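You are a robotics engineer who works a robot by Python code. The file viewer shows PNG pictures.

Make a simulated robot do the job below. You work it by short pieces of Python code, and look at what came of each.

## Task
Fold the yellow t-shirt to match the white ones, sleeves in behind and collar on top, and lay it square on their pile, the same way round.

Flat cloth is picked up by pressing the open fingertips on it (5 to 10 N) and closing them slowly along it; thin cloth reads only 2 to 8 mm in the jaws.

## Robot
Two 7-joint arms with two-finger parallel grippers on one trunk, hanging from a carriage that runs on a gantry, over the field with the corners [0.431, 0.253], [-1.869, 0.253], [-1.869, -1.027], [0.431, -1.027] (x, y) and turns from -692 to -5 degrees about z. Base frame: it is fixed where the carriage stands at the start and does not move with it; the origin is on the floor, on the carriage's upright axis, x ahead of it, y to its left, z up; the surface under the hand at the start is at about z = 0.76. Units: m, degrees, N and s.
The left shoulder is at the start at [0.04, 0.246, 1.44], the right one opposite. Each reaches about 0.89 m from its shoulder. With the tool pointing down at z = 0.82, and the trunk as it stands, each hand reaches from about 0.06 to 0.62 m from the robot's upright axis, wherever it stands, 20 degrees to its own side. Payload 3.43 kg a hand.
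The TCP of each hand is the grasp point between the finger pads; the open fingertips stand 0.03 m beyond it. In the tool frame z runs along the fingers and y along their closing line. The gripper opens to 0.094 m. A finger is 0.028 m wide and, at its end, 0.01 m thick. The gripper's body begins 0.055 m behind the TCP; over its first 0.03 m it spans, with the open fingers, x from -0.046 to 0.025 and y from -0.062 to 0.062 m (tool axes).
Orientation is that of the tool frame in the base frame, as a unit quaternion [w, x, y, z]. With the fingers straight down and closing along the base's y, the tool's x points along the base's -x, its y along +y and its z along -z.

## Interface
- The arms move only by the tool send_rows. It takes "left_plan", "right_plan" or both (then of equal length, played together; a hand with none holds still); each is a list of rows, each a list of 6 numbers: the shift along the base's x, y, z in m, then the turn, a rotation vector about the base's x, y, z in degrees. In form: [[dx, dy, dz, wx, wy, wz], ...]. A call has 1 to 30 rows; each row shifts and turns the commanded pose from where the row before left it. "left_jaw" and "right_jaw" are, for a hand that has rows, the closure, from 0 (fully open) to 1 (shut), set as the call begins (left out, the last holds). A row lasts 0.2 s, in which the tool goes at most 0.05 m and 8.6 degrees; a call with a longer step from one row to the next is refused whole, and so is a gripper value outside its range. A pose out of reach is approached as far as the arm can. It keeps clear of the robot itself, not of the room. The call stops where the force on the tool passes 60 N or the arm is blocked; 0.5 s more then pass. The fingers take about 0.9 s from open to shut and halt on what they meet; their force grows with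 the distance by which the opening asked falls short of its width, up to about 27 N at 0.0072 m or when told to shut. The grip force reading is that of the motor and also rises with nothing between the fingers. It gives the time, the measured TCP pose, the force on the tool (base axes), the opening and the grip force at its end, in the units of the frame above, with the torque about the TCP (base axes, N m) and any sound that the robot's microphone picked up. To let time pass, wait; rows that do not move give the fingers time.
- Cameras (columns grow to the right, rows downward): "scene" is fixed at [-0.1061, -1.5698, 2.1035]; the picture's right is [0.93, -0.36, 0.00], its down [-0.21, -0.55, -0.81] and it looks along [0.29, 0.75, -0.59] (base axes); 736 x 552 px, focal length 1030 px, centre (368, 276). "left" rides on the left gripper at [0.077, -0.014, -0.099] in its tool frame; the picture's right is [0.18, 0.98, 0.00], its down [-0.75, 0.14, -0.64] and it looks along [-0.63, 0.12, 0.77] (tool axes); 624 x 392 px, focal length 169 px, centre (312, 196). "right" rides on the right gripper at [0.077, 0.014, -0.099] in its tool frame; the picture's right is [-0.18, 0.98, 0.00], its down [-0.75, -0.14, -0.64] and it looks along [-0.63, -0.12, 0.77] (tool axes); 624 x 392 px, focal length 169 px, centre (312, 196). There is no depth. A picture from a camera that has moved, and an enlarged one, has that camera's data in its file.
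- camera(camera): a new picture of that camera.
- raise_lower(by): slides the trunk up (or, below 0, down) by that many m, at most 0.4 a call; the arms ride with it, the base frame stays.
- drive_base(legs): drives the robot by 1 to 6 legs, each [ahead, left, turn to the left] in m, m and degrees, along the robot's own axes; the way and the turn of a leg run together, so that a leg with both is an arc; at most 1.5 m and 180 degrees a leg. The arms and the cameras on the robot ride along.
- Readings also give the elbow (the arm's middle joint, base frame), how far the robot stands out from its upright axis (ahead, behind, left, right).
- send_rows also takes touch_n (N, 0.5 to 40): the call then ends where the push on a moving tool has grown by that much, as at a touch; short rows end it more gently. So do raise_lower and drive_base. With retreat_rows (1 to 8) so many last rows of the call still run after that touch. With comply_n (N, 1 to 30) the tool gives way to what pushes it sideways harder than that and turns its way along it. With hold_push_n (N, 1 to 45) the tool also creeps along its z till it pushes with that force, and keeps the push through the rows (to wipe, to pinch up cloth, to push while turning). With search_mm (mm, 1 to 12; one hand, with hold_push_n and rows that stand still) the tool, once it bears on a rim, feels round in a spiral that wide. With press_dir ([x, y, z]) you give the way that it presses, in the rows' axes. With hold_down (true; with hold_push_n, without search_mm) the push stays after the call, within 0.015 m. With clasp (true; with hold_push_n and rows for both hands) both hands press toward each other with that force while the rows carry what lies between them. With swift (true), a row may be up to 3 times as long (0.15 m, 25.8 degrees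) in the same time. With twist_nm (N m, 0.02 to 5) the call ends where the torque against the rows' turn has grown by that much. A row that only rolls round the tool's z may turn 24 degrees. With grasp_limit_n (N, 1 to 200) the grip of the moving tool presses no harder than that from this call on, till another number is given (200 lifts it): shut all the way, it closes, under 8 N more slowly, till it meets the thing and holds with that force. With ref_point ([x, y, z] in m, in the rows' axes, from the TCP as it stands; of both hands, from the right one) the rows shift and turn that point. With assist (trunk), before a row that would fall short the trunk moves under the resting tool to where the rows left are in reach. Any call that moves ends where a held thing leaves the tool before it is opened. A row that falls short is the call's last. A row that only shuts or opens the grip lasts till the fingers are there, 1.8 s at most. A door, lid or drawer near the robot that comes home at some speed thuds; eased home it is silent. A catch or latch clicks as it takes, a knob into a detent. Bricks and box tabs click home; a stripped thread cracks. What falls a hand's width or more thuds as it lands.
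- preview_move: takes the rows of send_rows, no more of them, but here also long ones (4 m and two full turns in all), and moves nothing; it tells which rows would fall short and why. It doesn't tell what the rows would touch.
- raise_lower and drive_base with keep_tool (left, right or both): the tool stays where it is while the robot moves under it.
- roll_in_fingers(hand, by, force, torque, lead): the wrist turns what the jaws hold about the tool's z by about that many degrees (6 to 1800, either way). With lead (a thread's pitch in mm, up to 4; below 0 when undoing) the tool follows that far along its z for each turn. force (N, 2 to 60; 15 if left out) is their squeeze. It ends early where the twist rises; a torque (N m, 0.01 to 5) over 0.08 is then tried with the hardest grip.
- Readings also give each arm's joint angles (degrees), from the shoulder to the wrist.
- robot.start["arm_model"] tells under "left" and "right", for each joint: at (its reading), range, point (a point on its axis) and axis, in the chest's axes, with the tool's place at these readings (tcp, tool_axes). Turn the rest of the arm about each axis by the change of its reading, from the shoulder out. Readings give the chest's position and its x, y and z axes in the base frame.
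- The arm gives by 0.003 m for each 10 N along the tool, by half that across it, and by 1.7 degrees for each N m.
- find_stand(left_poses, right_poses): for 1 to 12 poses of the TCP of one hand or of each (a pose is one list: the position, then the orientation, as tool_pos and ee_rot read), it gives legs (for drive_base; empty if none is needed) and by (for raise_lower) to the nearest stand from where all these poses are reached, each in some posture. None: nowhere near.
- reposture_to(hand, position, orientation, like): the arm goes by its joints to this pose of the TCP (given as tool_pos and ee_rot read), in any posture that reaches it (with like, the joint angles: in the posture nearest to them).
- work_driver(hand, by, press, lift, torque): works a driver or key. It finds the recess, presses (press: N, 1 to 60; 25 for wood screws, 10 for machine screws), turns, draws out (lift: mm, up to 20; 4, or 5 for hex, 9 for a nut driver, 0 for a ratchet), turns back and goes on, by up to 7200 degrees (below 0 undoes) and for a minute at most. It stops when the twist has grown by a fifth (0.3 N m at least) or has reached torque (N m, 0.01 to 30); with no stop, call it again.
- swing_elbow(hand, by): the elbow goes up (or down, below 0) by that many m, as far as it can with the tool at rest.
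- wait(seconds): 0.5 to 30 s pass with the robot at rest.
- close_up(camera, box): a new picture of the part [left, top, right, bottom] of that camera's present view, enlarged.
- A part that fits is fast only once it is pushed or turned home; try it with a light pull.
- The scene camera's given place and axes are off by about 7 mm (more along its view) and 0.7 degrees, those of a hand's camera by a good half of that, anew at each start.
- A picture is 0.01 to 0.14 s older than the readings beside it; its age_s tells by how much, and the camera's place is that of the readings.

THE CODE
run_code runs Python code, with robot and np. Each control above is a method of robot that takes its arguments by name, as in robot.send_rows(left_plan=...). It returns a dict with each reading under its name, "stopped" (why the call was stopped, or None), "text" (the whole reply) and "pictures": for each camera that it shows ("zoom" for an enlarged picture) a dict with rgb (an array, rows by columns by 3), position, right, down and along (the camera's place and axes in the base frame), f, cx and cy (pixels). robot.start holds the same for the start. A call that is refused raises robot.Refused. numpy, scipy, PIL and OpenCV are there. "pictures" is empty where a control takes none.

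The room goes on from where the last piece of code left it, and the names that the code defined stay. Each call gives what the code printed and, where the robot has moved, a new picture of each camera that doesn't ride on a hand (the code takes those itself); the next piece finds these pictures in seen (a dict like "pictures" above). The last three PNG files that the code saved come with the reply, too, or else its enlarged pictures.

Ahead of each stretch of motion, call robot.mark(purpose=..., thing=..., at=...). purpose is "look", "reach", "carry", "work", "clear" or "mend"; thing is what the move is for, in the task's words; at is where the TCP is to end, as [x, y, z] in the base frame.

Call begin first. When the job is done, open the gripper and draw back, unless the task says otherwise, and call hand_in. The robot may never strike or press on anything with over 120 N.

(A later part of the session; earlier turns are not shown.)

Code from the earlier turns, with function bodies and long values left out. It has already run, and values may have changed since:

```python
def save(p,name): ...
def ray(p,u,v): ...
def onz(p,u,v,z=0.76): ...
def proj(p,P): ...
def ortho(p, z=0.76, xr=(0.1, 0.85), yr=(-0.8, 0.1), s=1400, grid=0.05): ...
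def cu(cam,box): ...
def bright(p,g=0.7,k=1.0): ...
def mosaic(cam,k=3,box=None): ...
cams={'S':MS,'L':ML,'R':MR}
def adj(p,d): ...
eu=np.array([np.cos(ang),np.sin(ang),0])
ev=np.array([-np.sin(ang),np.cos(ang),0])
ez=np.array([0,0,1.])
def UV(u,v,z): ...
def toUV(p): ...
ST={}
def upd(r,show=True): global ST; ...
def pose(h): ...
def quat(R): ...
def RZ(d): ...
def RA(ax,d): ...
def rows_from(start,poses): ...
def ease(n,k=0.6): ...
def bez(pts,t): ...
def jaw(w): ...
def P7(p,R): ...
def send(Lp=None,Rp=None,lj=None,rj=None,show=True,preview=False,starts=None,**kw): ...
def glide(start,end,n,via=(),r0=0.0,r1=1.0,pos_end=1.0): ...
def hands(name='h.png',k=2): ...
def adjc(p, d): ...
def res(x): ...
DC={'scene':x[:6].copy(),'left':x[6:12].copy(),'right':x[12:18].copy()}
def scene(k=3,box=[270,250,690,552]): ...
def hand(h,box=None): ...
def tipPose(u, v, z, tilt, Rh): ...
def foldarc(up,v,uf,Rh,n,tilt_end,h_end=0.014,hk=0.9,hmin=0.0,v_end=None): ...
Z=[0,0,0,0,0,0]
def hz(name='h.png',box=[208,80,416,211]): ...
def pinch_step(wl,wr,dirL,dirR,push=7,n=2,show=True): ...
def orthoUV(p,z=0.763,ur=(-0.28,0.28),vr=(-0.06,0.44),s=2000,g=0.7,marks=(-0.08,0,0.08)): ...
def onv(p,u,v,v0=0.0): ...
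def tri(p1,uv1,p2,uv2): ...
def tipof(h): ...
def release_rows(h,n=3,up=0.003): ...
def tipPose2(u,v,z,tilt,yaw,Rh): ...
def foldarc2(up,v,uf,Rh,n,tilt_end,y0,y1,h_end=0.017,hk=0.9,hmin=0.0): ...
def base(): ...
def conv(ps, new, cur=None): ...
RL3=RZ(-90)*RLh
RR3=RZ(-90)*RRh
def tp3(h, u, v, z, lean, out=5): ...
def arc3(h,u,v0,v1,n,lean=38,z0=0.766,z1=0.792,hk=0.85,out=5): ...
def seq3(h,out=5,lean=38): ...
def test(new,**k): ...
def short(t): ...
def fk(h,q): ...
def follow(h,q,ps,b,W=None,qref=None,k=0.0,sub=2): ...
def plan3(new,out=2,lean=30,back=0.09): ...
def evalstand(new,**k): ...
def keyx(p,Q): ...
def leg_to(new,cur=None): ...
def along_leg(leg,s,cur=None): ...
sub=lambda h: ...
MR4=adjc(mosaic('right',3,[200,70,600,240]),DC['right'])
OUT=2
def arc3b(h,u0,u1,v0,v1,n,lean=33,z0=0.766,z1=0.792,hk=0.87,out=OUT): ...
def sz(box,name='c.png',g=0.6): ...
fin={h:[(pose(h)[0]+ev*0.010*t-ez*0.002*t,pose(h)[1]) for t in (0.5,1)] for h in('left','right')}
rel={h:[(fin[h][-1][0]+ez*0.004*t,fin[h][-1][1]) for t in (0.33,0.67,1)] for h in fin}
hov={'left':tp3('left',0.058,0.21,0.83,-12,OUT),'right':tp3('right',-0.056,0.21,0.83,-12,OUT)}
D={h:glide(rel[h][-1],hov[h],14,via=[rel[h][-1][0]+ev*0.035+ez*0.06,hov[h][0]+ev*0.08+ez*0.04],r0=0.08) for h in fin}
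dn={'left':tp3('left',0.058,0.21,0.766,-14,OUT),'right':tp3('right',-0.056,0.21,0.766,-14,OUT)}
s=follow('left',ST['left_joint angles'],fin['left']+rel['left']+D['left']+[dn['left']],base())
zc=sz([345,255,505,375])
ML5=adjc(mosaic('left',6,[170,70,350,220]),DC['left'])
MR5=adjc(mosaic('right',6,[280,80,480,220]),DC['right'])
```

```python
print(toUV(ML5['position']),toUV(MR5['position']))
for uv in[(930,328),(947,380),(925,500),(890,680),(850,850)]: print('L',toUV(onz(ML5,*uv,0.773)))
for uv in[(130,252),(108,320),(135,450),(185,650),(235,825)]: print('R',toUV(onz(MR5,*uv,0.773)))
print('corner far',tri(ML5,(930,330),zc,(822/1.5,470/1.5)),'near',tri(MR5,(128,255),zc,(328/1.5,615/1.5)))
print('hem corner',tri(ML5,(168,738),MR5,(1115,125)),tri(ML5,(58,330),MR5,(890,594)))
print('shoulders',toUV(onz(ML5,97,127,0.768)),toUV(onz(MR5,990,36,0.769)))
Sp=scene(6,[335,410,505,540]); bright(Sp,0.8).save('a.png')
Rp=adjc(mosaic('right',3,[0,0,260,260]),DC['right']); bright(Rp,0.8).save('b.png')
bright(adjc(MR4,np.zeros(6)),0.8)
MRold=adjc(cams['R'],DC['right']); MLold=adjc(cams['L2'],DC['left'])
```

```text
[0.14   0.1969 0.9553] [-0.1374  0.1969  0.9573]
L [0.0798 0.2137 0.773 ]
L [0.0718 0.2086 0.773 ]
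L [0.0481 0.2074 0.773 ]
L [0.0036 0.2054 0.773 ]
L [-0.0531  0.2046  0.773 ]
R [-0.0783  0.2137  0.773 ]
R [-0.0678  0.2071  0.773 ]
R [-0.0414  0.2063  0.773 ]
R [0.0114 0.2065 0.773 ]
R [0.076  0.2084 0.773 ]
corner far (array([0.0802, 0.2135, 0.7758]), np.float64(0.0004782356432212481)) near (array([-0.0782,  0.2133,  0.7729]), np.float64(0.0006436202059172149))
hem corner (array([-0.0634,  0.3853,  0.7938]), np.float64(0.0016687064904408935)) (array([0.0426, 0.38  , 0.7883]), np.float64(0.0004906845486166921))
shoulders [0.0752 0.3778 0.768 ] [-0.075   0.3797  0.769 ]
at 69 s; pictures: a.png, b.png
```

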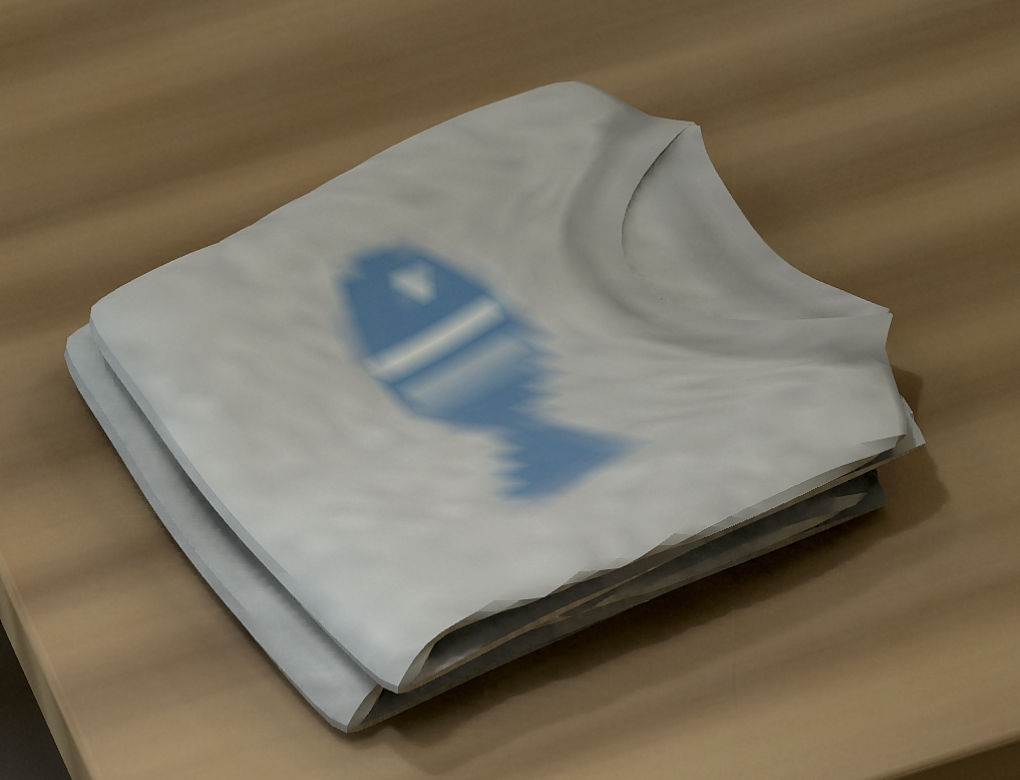

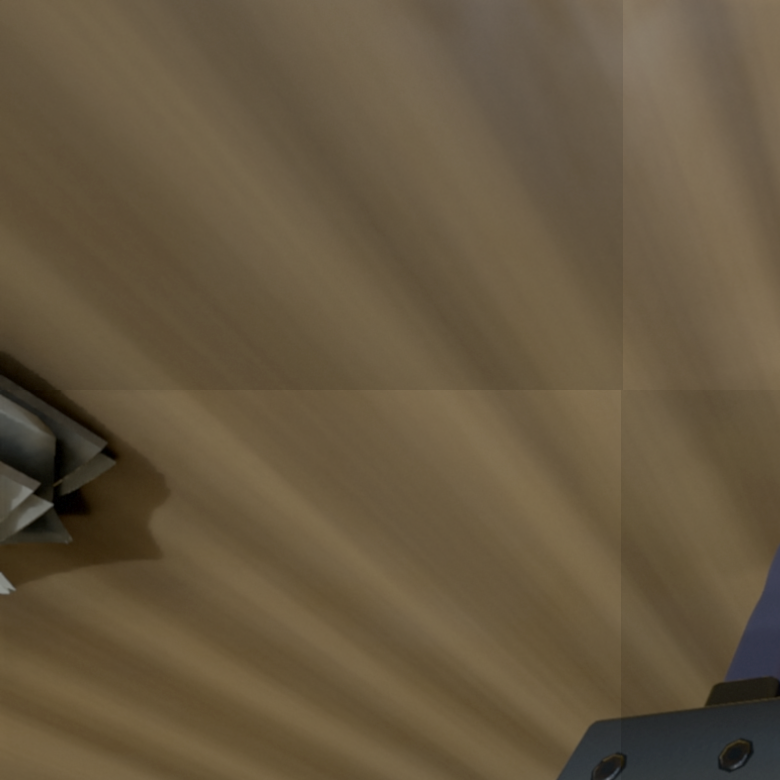

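```python
UH={'left':0.058,'right':-0.056}
def nosePose(h,w,vC=0.237,zC=0.7695,dz=0.0085):
    lam=np.arcsin(dz/(w+0.01))
    return tp3(h,UH[h],vC-w/2*np.cos(lam),zC-w/2*np.sin(lam),-np.degrees(lam),OUT)
# pile frame: s along toward the collar, from the fold edge; t to the left
PHI=10.5; ep=RZ(PHI).apply([1,0,0]); et=RZ(PHI).apply([0,1,0]); N0=np.array([0.308,-0.4785,0])
def PT_(s,t,z): return N0+s*ep+t*et+z*ez
def toP(p): d=np.asarray(p)-N0; return np.array([d@ep,d@et,d[2]])
YAW=PHI-(2.25-90)
def pair(c,yaw,lean,half=0.057):
    # c: point midway between the two fingertip pairs; yaw from the folding posture; lean>0 toward the robot
    o={}
    for h,sg in(('left',1),('right',-1)):
        Q=RZ(yaw)*RA(eu,-lean)*RA(ev,OUT*sg)*(RL3 if h=='left' else RR3)
        o[h]=(np.asarray(c)+RZ(yaw).apply(eu)*half*sg-Q.apply([0,0,0.03]),Q)
    return o
cur=base(); raised=cur+np.array([0,0,0,0.12])
for newP in [(0.06,-0.46,-8),(0.08,-0.48,-8),(0.04,-0.45,-8),(0.10,-0.44,-12)]:
    newP=np.array(newP+(raised[3],))
    app=pair(PT_(0.235,0,1.02),YAW,0)
    lay=[pair(PT_(s,0,z),YAW,l) for s,z,l in[(0.2,0.98,3),(0.14,0.93,12),(0.08,0.87,25),(0.01,0.805,40),(-0.03,0.85,40),(-0.05,0.92,25)]]
    seq={}
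    for h in UH:
        seq[h]=[nosePose(h,0.038),nosePose(h,0.012)]+conv([pair(UV(0.001,0.22,1.0),0,0)[h]],raised)+conv([app[h]]+[l[h] for l in lay],newP)
    t=robot.preview_move(left_plan=rows_from(pose('left'),seq['left']),right_plan=rows_from(pose('right'),seq['right']))['text']
    leg=leg_to(newP)
    print(newP,short(t),'app now',conv([app['left']],newP,raised)[0][0], 'xmax',max(keyx(*conv([app['left']],newP,along_leg(leg,s,raised))[0]) for s in np.linspace(0,1,9)))
```

```text
[ 0.06   -0.46   -8.      1.5602] right: row 4, 5 (row 4: the arm would meet the robot's body; short by 0.095 m and 19.0 degrees app now [ 0.707  -0.2286  1.05  ] xmax 0.7980339872241169
[ 0.08   -0.48   -8.      1.5602] right: row 4, 5 (row 4: the arm would meet the robot's body; short by 0.091 m and 20.0 degrees app now [ 0.7115 -0.2006  1.05  ] xmax 0.802507372898317
[ 0.04   -0.45   -8.      1.5602] right: row 4, 5 (row 4: the arm would meet the robot's body; short by 0.11 m and 20.0 degrees app now [ 0.7107 -0.2506  1.05  ] xmax 0.8016610179543746
[  0.1     -0.44   -12.       1.5602] right: row 4 (row 4: the arm would meet the robot's body; short by 0.078 m and 20.0 degrees app now [ 0.6884 -0.1861  1.05  ] xmax 0.7747294289286885
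at 69 s; pictures: scene
```

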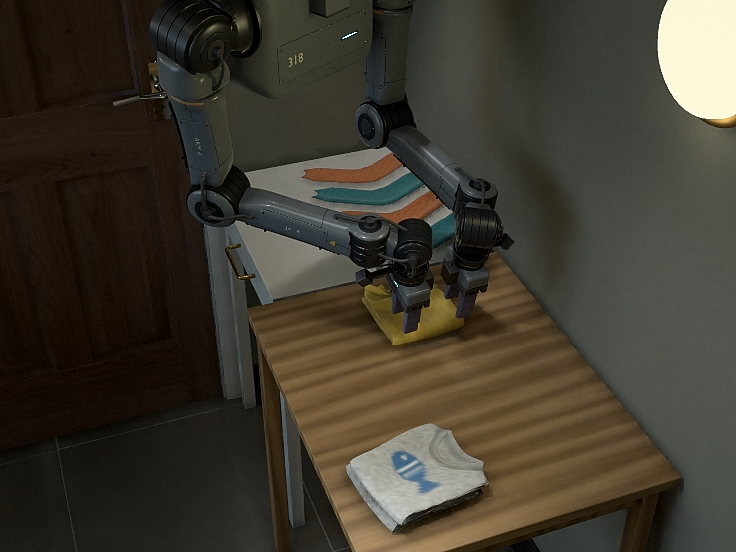

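```python
for up_,l0 in((0.16,10),(0.18,10),(0.14,15)):
  raised=cur+np.array([0,0,0,up_])
  for newP in [(0.10,-0.43,-8),(0.13,-0.44,-8),(0.12,-0.40,-12)]:
    newP=np.array(newP+(raised[3],))
    app=pair(PT_(0.235,0,1.02),YAW,l0)
    lay=[pair(PT_(s,0,z),YAW,l) for s,z,l in[(0.2,0.98,l0+2),(0.14,0.93,l0+8),(0.08,0.87,28),(0.01,0.805,40),(-0.03,0.85,40),(-0.05,0.92,25)]]
    seq={}
    for h in UH:
        seq[h]=[nosePose(h,0.038),nosePose(h,0.012)]+conv([pair(UV(0.001,0.22,1.0),0,0)[h]],raised)+conv([app[h]]+[l[h] for l in lay],newP)
    t=robot.preview_move(left_plan=rows_from(pose('left'),seq['left']),right_plan=rows_from(pose('right'),seq['right']))['text']
    leg=leg_to(newP)
    print(up_,l0,newP,short(t),'app now',conv([app['left']],newP,raised)[0][0], 'xmax %.3f'%max(keyx(*conv([app['left']],newP,along_leg(leg,s,raised))[0]) for s in np.linspace(0,1,9)))
```

```text
0.16 10 [ 0.1    -0.43   -8.      1.6002] every row is in reach app now [ 0.6555 -0.2102  1.0495] xmax 0.734
0.16 10 [ 0.13   -0.44   -8.      1.6002] every row is in reach app now [ 0.646  -0.18    1.0495] xmax 0.725
0.16 10 [  0.12    -0.4    -12.       1.6002] left: row 8 (row 8: the arm would meet the robot's body; short by 0.01 m and 1.0 degrees app now [ 0.6408 -0.1931  1.0495] xmax 0.714
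0.18 10 [ 0.1    -0.43   -8.      1.6202] left: row 8 (row 8: the arm would meet the robot's body; short by 0.017 m and 2.0 degrees app now [ 0.6555 -0.2102  1.0495] xmax 0.734
0.18 10 [ 0.13   -0.44   -8.      1.6202] left: row 8 (row 8: the arm would meet the robot's body; short by 0.016 m and 2.0 degrees app now [ 0.646  -0.18    1.0495] xmax 0.725
0.18 10 [  0.12    -0.4    -12.       1.6202] left: row 8, 9 (row 8: the arm would meet the robot's body; short by 0.028 m and 3.0 degrees app now [ 0.6408 -0.1931  1.0495] xmax 0.714
0.14 15 [ 0.1    -0.43   -8.      1.5802] every row is in reach app now [ 0.6537 -0.2084  1.049 ] xmax 0.726
0.14 15 [ 0.13   -0.44   -8.      1.5802] every row is in reach app now [ 0.6442 -0.1782  1.049 ] xmax 0.717
0.14 15 [  0.12    -0.4    -12.       1.5802] every row is in reach app now [ 0.6389 -0.1915  1.049 ] xmax 0.706
at 69 s; pictures: scene
```

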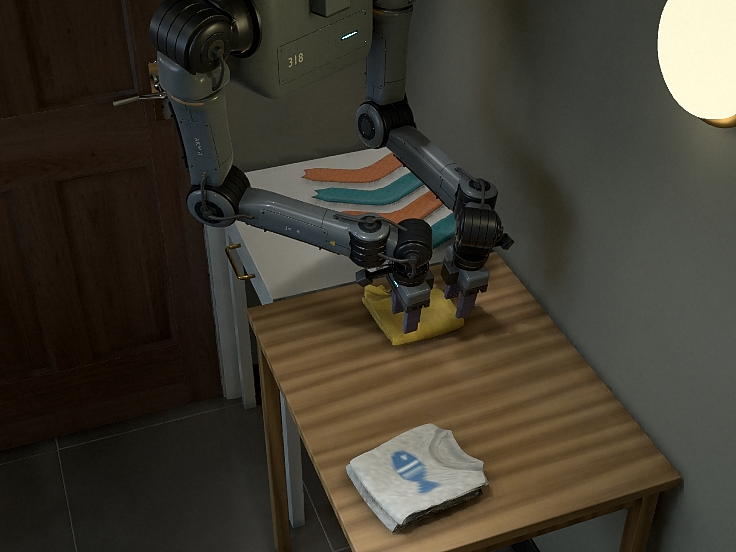

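```python
g={h:nosePose(h,0.038,vC=0.236,zC=0.774) for h in UH}
robot.mark(purpose='reach',thing='yellow t-shirt, folded edge',at=[float(a) for a in g['left'][0]-ez*0.004])
G={h:glide(pose(h),g[h],7,via=[g[h][0]+ez*0.03]) for h in UH}
r=send(G['left'],G['right'],lj=jaw(0.038),rj=jaw(0.038))
r=upd(robot.send_rows(left_plan=[Z]*6,right_plan=[Z]*6,hold_push_n=8))
print(tipof('left'),tipof('right'))
a,b=hz(); zc=sz([370,275,485,361])
```

```text
t 71.2 stopped None
  left [ 0.6212 -0.1256  0.8002] F [0.2, 1.9, 3.1] w 0.0378 g 0.0 q [-2.5, 2.6, -17.8, 79.5, -37.9, -86.0, -60.3]
  right [ 0.5052 -0.1298  0.8004] F [1.1, 0.2, 2.2] w 0.0381 g 0.1 q [-8.3, -3.8, -31.2, 81.0, -11.4, -79.7, -22.0]
t 72.6 stopped None
  left [ 0.621  -0.1258  0.7956] F [-0.9, 0.0, 5.3] w 0.0378 g 0.5 q [-2.1, 3.0, -18.6, 78.4, -37.5, -85.1, -60.1]
  right [ 0.5064 -0.1294  0.7951] F [-0.5, -0.2, 8.9] w 0.0378 g 0.0 q [-7.8, -4.0, -31.4, 79.5, -11.2, -78.8, -21.9]
[0.0578 0.2172 0.7661] [-0.0548  0.2181  0.7656]
at 73 s; pictures: scene, h.png, c.png
```

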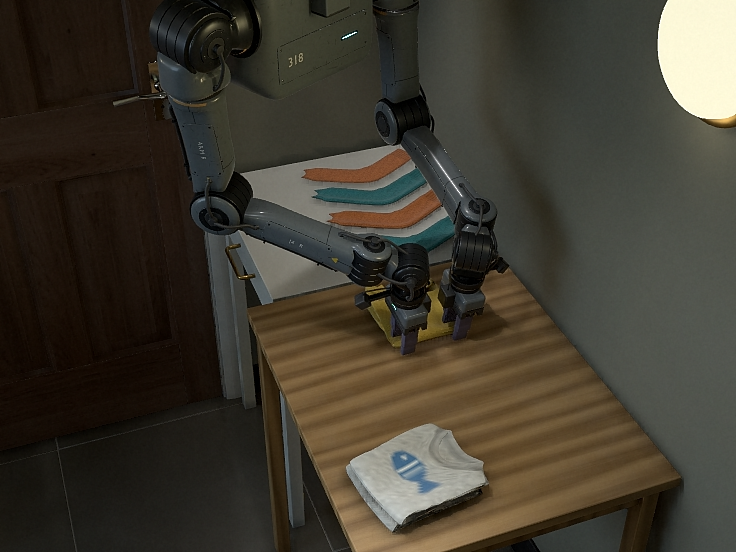

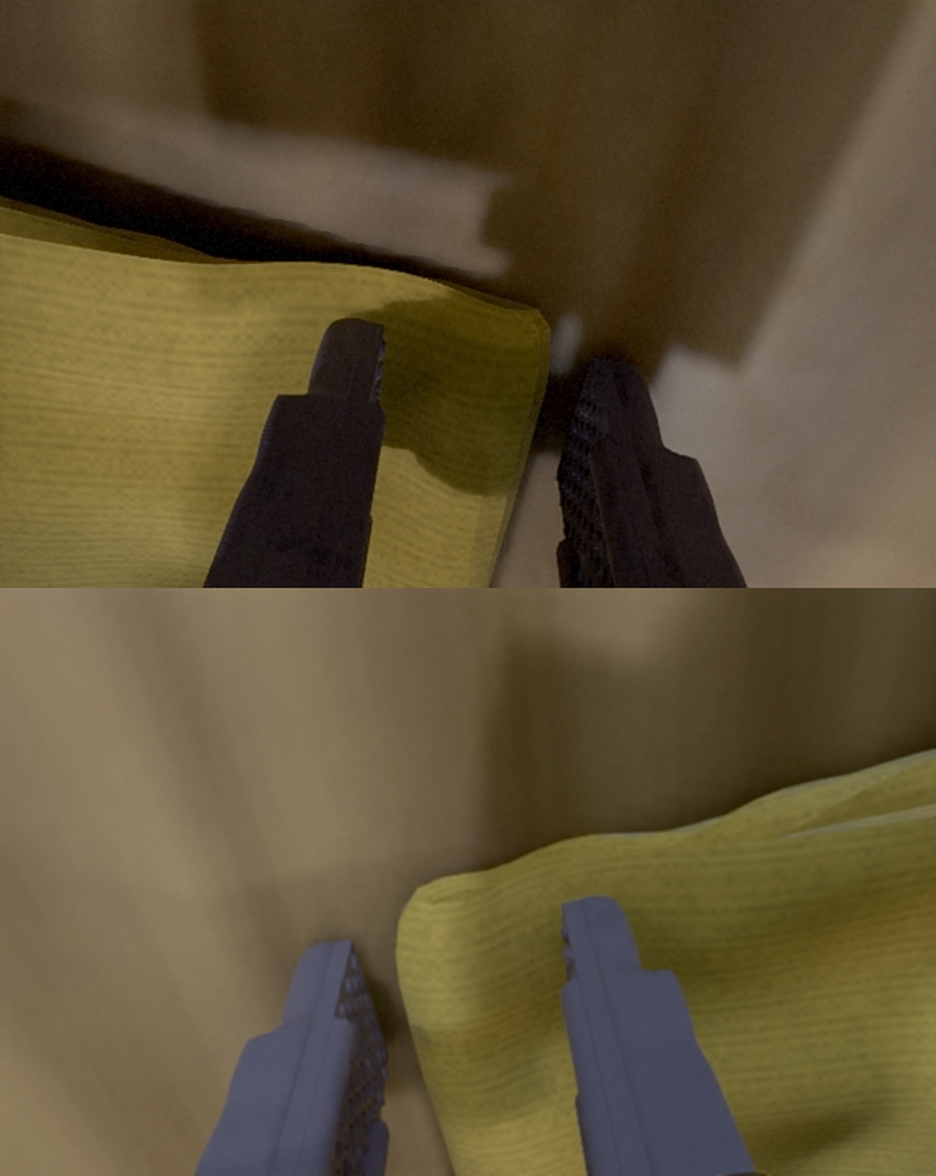

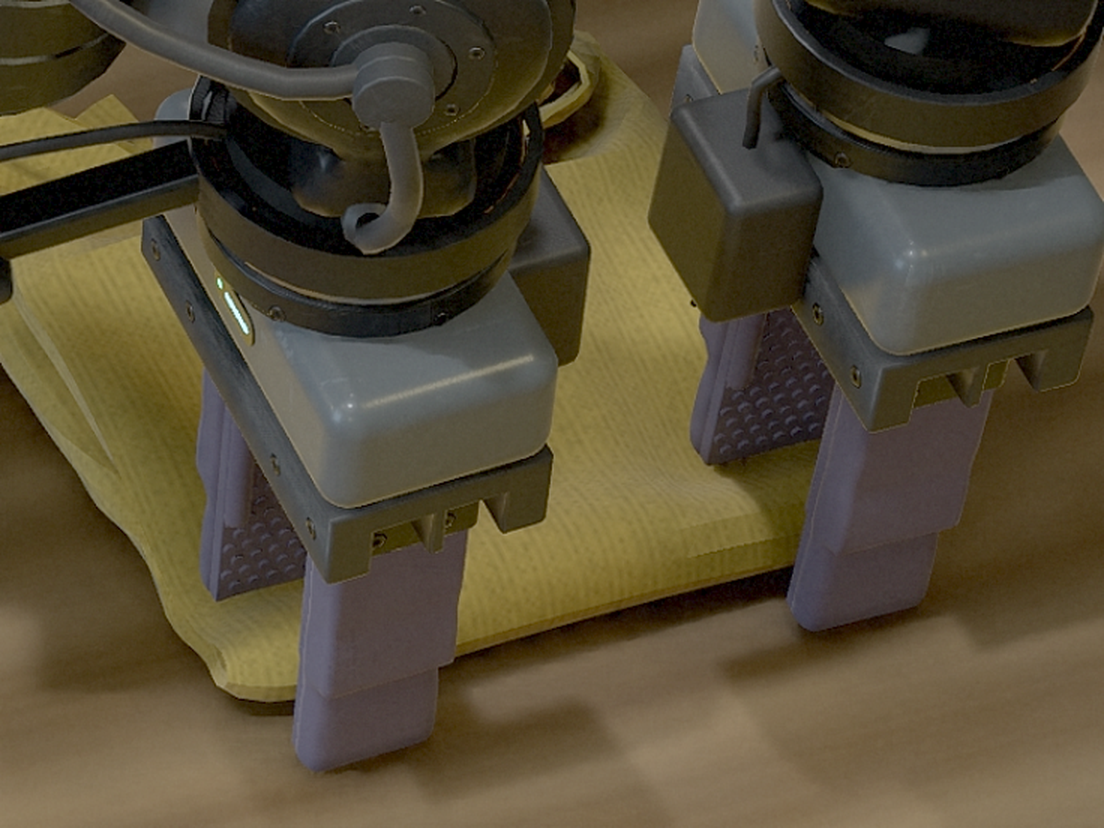

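```python
robot.mark(purpose='work',thing='yellow t-shirt: pinch up the folded edge',at=[float(a) for a in nosePose('left',0.013,0.236)[0]])
def nose_step(w0,w1,cmd=None,n=3,gain=1.0,dz0=0.0078,dz1=0.0078):
    a={}
    for h in UH:
        ws=np.linspace(w0,w1,n+1); dzs=np.linspace(dz0,dz1,n+1)
        ps=[nosePose(h,w,0.236,dz=d) for w,d in zip(ws,dzs)]
        a[h+'_plan']=rows_from(ps[0],ps[1:]); a[h+'_jaw']=jaw(w1 if cmd is None else cmd)
    return upd(robot.send_rows(**a,hold_push_n=8))
r=nose_step(0.038,0.029,dz0=0.0085)
r=nose_step(0.029,0.021)
print(tipof('left'),tipof('right'))
a,b=hz(); zc=sz([370,275,485,361])
```

```text
t 73.6 stopped None
  left [ 0.6214 -0.122   0.7955] F [-0.6, 0.1, 5.6] w 0.0294 g 1.5 q [-2.1, 2.4, -17.8, 78.0, -37.9, -86.6, -60.3]
  right [ 0.5072 -0.1261  0.7948] F [0.1, -1.2, 5.6] w 0.0291 g 0.3 q [-8.1, -4.9, -30.1, 79.1, -12.0, -79.3, -22.5]
t 75.0 stopped None
  left [ 0.6212 -0.1205  0.7954] F [0.5, -0.6, 8.0] w 0.0201 g 2.1 q [-1.3, 1.2, -16.9, 76.3, -38.0, -89.0, -60.7]
  right [ 0.5075 -0.1248  0.7946] F [-0.4, -0.6, 8.5] w 0.0201 g 2.4 q [-8.5, -7.5, -25.7, 77.8, -14.4, -80.8, -24.4]
[0.0582 0.2245 0.7663] [-0.0535  0.2249  0.7656]
at 75 s; pictures: scene, h.png, c.png
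```

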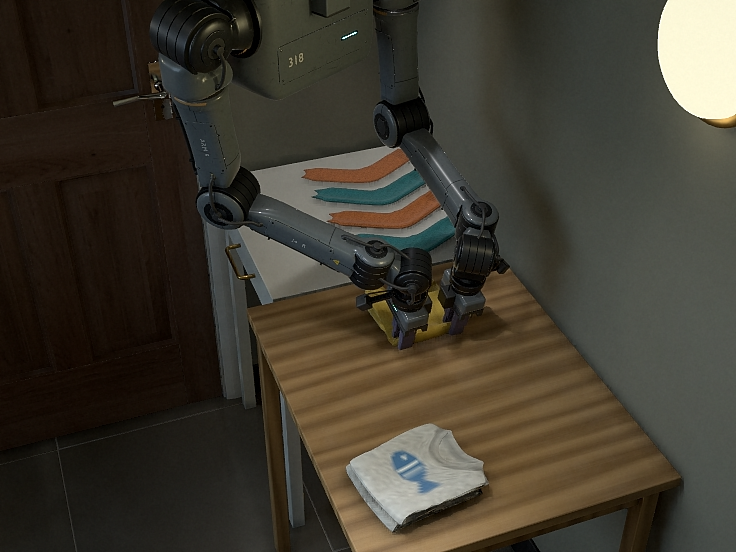

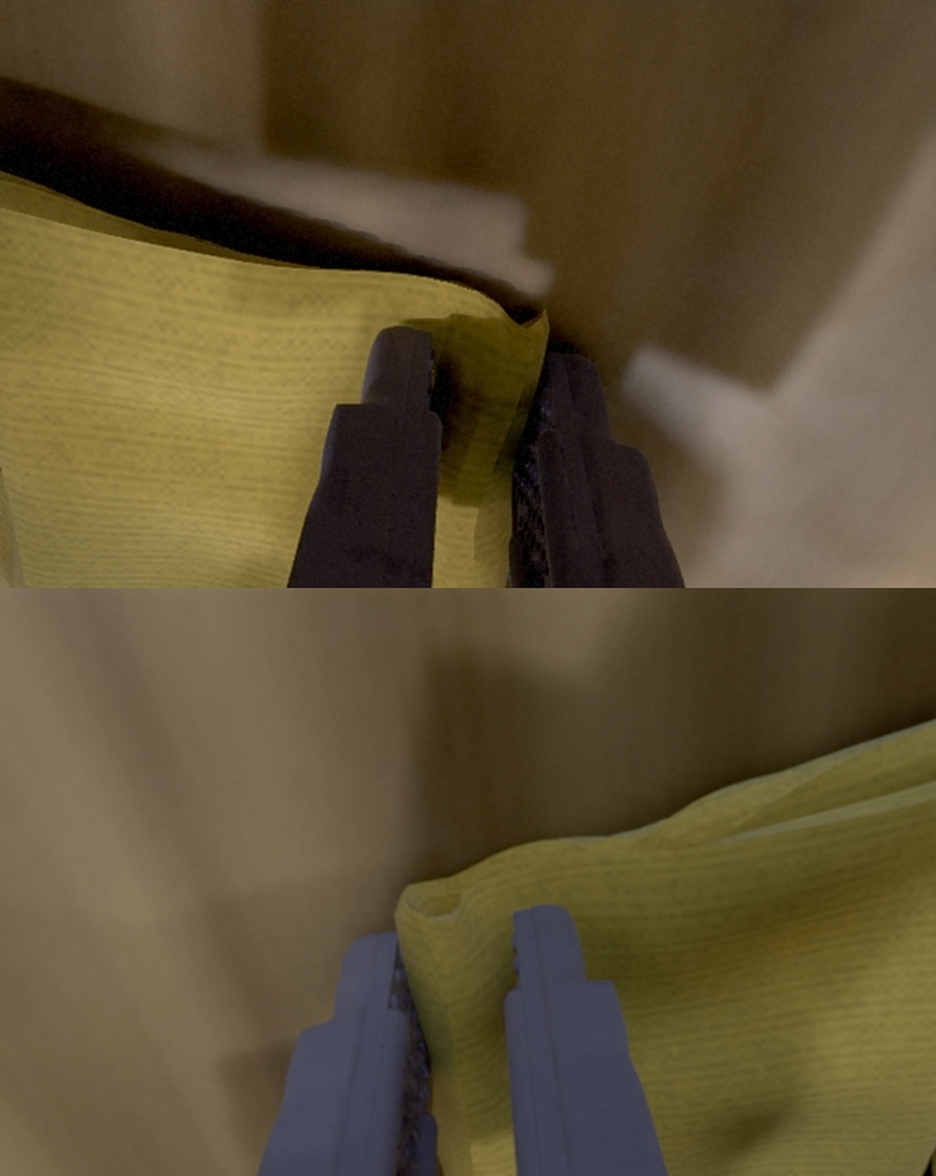

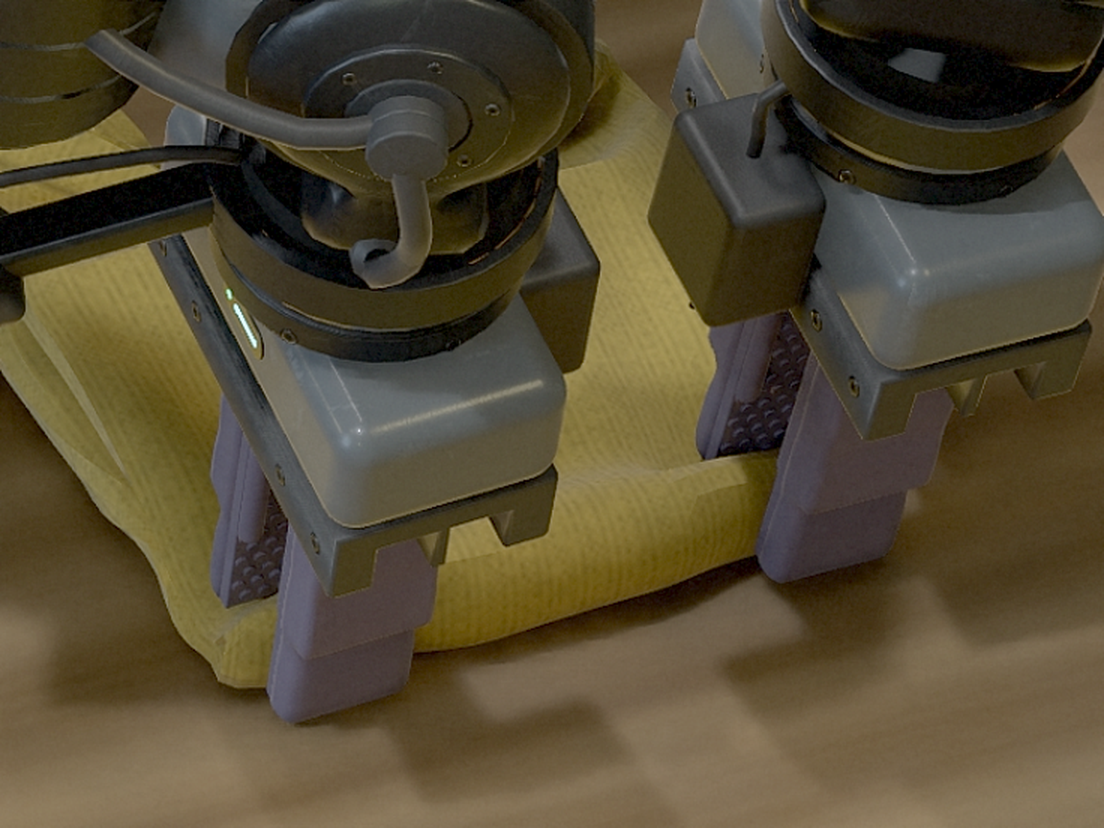

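```python
r=nose_step(0.021,0.014)
r=nose_step(0.014,0.010,cmd=0.0)
print(tipof('left'),tipof('right'))
a,b=hz(); zc=sz([370,275,485,361])
```

```text
t 76.3 stopped stopped in row 3 (right hand): the held thing left the tool; the commanded pose is now the measured one
  left [ 0.6217 -0.1192  0.7963] F [-1.9, 0.2, 4.2] w 0.0135 g 3.9 q [0.0, -0.8, -14.9, 73.7, -38.3, -92.6, -61.7]
  right [ 0.508  -0.1237  0.7957] F [1.2, 0.3, 1.2] w 0.0144 g 0.5 q [-8.4, -10.5, -20.6, 76.3, -16.9, -83.0, -26.5]
t 77.4 stopped stopped in row 3 (right hand): the arm was blocked (upper arm on the robot's body); the commanded pose is now the measured one
  left [ 0.6217 -0.1188  0.7975] F [0.1, -0.8, 4.5] w 0.0075 g 25.6 q [0.9, -1.7, -14.1, 72.3, -38.3, -94.4, -62.0]
  right [ 0.5066 -0.1235  0.7944] F [2.6, 0.6, 5.2] w 0.0084 g 8.8 q [-8.2, -11.8, -17.9, 75.1, -18.1, -83.9, -27.8]
[0.0585 0.2289 0.7693] [-0.0543  0.229   0.7663]
at 78 s; hardest press of base, trunk or arm so far: 57 N; pictures: scene, h.png, c.png
```

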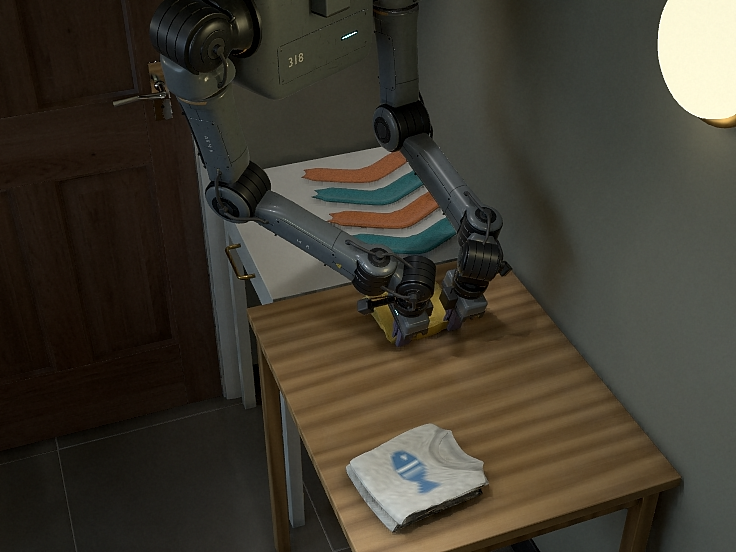

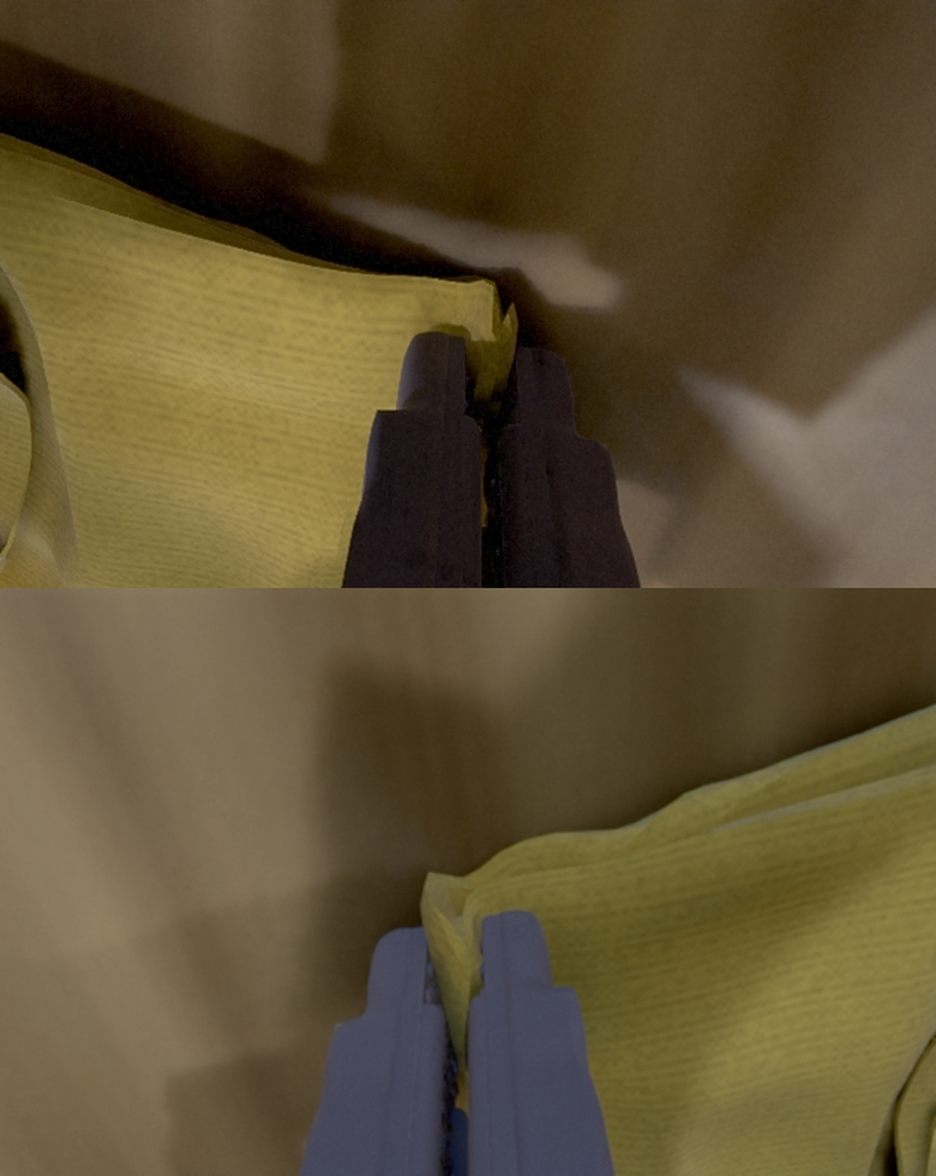

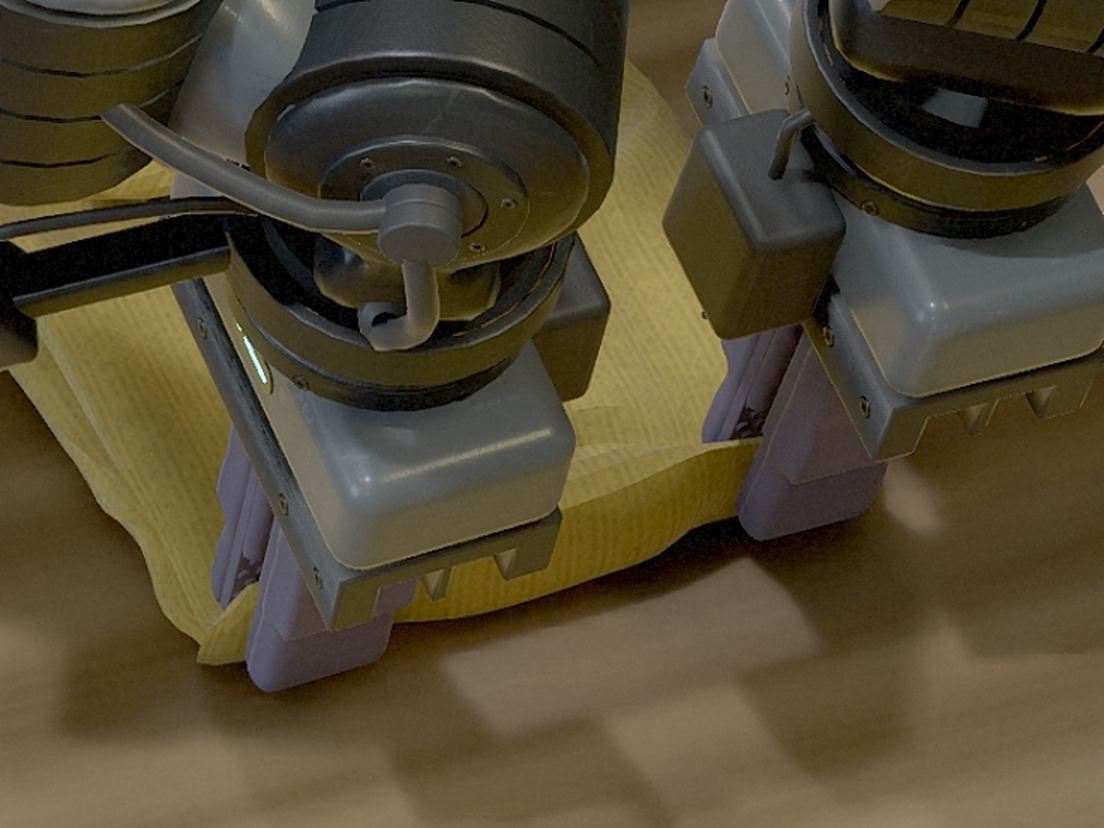

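```python
def lean_of(h):
    z_=-pose(h)[1].apply([0,0,1]); return np.degrees(np.arctan2(z_@ev,z_[2]))
print(lean_of('left'),lean_of('right'))
cur=base(); raised=cur+np.array([0,0,0,0.14])
HALF=0.0566
top=pair(UV(0.002,0.235,0.88),0,12,HALF)
LF={h:glide(pose(h),top[h],12,via=[pose(h)[0]+ez*0.04+ev*0.012]) for h in UH}
r=send(LF['left'],LF['right'],preview=True)
for h in UH:
    s=follow(h,ST[h+'_joint angles'],LF[h],cur); print(h,[np.round(a[1],1) for a,_ in s],np.round(s[-1][0]),max(b[3][0] for _,b in s))
```

```text
-19.741197517695465 -20.355027363050123
every row is in reach
left [np.float64(-1.1), np.float64(-0.4), np.float64(0.4), np.float64(1.2), np.float64(2.0), np.float64(2.8), np.float64(3.6), np.float64(4.6), np.float64(5.6), np.float64(6.8), np.float64(8.3), np.float64(10.2)] [-21.  10. -14. 115. -42. -78. -57.] 0.6064925676227486
right [np.float64(-10.4), np.float64(-8.6), np.float64(-6.3), np.float64(-3.7), np.float64(-0.7), np.float64(2.6), np.float64(5.8), np.float64(8.7), np.float64(11.2), np.float64(13.1), np.float64(14.4), np.float64(15.3)] [  8.  15. -73. 105.   3. -92.   6.] 0.2225719533938125
at 79 s; hardest press of base, trunk or arm so far: 57 N; pictures: scene
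```

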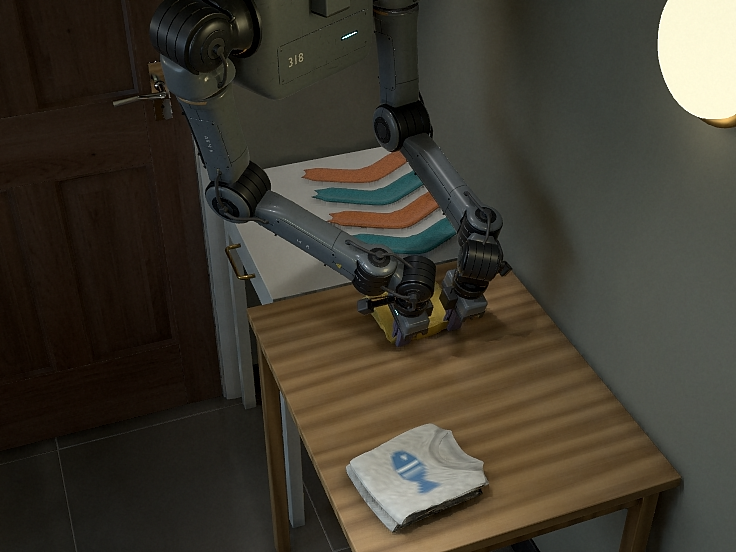

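```python
robot.mark(purpose='carry',thing='folded yellow t-shirt',at=[float(a) for a in top['left'][0]])
r=send(LF['left'],LF['right'])
a,b=hz(box=[130,40,494,250]); zc=sz([340,215,520,350])
```

```text
t 81.9 stopped None
  left [ 0.6205 -0.0961  0.9076] F [1.6, -0.3, -1.3] w 0.0069 g 23.3 q [-20.9, 11.2, -14.7, 115.0, -41.3, -77.2, -56.0]
  right [ 0.5056 -0.0992  0.9083] F [1.0, 0.2, -2.1] w 0.0075 g 6.6 q [8.2, 15.6, -74.0, 104.9, 3.6, -92.0, 6.1]
at 82 s; hardest press of base, trunk or arm so far: 57 N; pictures: scene, h.png, c.png
```

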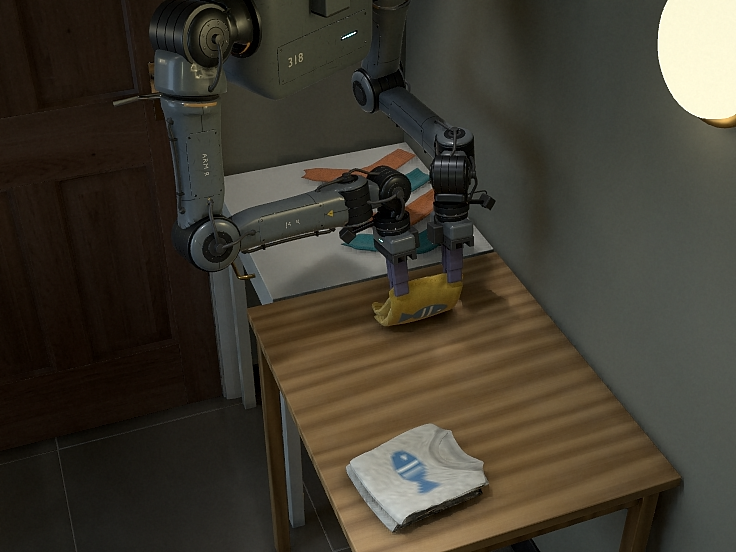

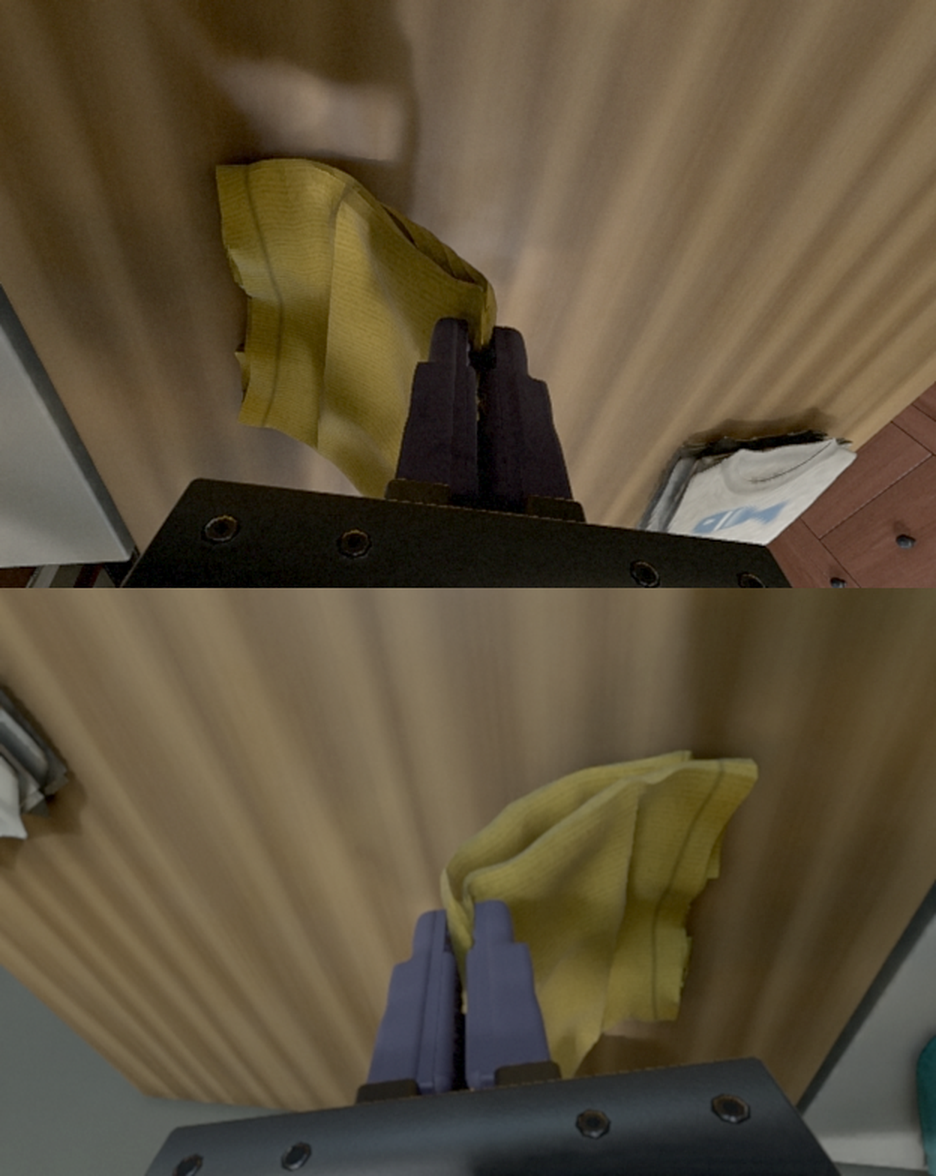

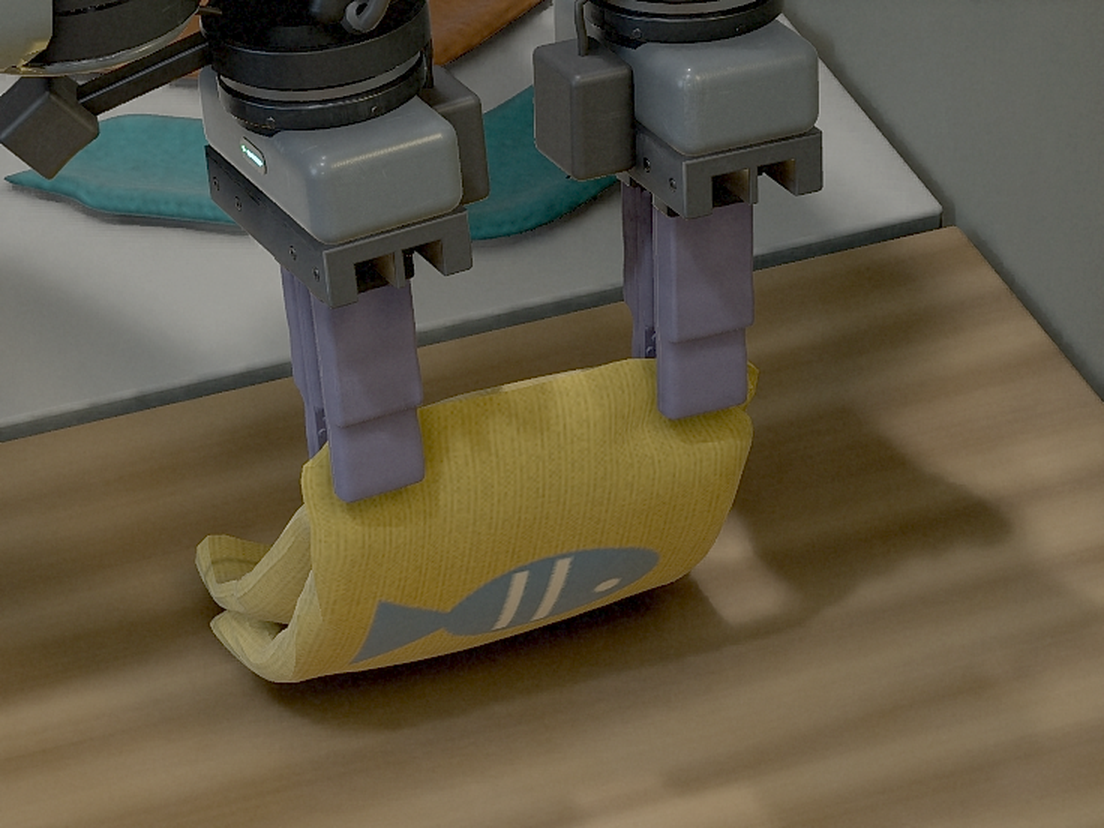

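```python
robot.mark(purpose='carry',thing='folded yellow t-shirt',at=[float(a) for a in pose('left')[0]+ez*0.14])
r=upd(robot.raise_lower(by=0.14))
a,b=hz(box=[130,40,494,250]); zc=sz([330,170,570,350])
cur=base()
newP=np.array([0.10,-0.44,-8,cur[3]])
app=pair(PT_(0.235,0,1.018),YAW,15,HALF)
appn={h:conv([app[h]],newP,cur)[0] for h in UH}
def mid():
    t=[pose(h)[0]+pose(h)[1].apply([0,0,0.03]) for h in UH]; return (t[0]+t[1])/2,np.linalg.norm(t[0]-t[1])
c0,sp=mid(); c1=sum(appn[h][0]+appn[h][1].apply([0,0,0.03]) for h in UH)/2; y1=YAW-(newP[2]-cur[2])
print(c0,sp,c1,y1)
mv=[pair(c0+(c1-c0)*t,y1*t,12+3*t,HALF) for t in ease(14,0.9)]
r=send([m['left'] for m in mv],[m['right'] for m in mv],preview=True)
lay=[pair(PT_(s,0,z),YAW,l,HALF) for s,z,l in[(0.2,0.98,16),(0.17,0.95,18),(0.14,0.93,22),(0.11,0.90,25),(0.08,0.87,28),(0.04,0.83,35),(0.01,0.805,40),(-0.03,0.85,40),(-0.05,0.92,25)]]
for h in UH:
    s=follow(h,ST[h+'_joint angles'],[m[h] for m in mv],cur); print(h,[np.round(a[1]) for a,_ in s],np.round(s[-1][0]),max(b[3][0] for _,b in s))
    s=follow(h,s[-1][0],[m[h] for m in lay],newP); print(h,[np.round(a[1]) for a,_ in s],np.round(s[-3][0]))
r=send([m['left'] for m in mv]+conv([m['left'] for m in lay],newP),[m['right'] for m in mv]+conv([m['right'] for m in lay],newP),preview=True)
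```

```text
t 84.4 stopped None
  left [ 0.6199 -0.0957  1.0466] F [2.5, -0.8, -1.8] w 0.0069 g 23.2 q [-21.0, 11.5, -15.0, 114.9, -40.5, -77.1, -56.5]
  right [ 0.5052 -0.0993  1.0476] F [2.1, 1.2, -2.3] w 0.0075 g 6.3 q [8.3, 15.7, -74.4, 104.8, 5.2, -91.9, 4.9]
[ 0.5628 -0.1036  1.0178] 0.11253328028144632 [ 0.6274 -0.2499  1.018 ] 44.15
every row is in reach
left [np.float64(11.0), np.float64(11.0), np.float64(12.0), np.float64(12.0), np.float64(13.0), np.float64(13.0), np.float64(14.0), np.float64(15.0), np.float64(15.0), np.float64(15.0), np.float64(15.0), np.float64(15.0), np.float64(15.0), np.float64(15.0)] [ -1.  15. -33. 101.  -8. -82. -29.] 0.6742617754734985
left [np.float64(20.0), np.float64(23.0), np.float64(26.0), np.float64(24.0), np.float64(19.0), np.float64(9.0), np.float64(-0.0), np.float64(2.0), np.float64(13.0)] [   4.   -0. -109.   41.   52.  -53.   -3.]
right [np.float64(15.0), np.float64(15.0), np.float64(15.0), np.float64(15.0), np.float64(14.0), np.float64(13.0), np.float64(11.0), np.float64(10.0), np.float64(8.0), np.float64(6.0), np.float64(5.0), np.float64(4.0), np.float64(4.0), np.float64(3.0)] [ 12.   3. -37.  85. -29. -75. -42.] 0.21077419923368954
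right [np.float64(9.0), np.float64(15.0), np.float64(20.0), np.float64(23.0), np.float64(23.0), np.float64(21.0), np.float64(18.0), np.float64(26.0), np.float64(35.0)] [ -0.  18. -86.  60.  37. -19. -43.]
every row is in reach
at 85 s; hardest press of base, trunk or arm so far: 57 N; pictures: scene, h.png, c.png
```

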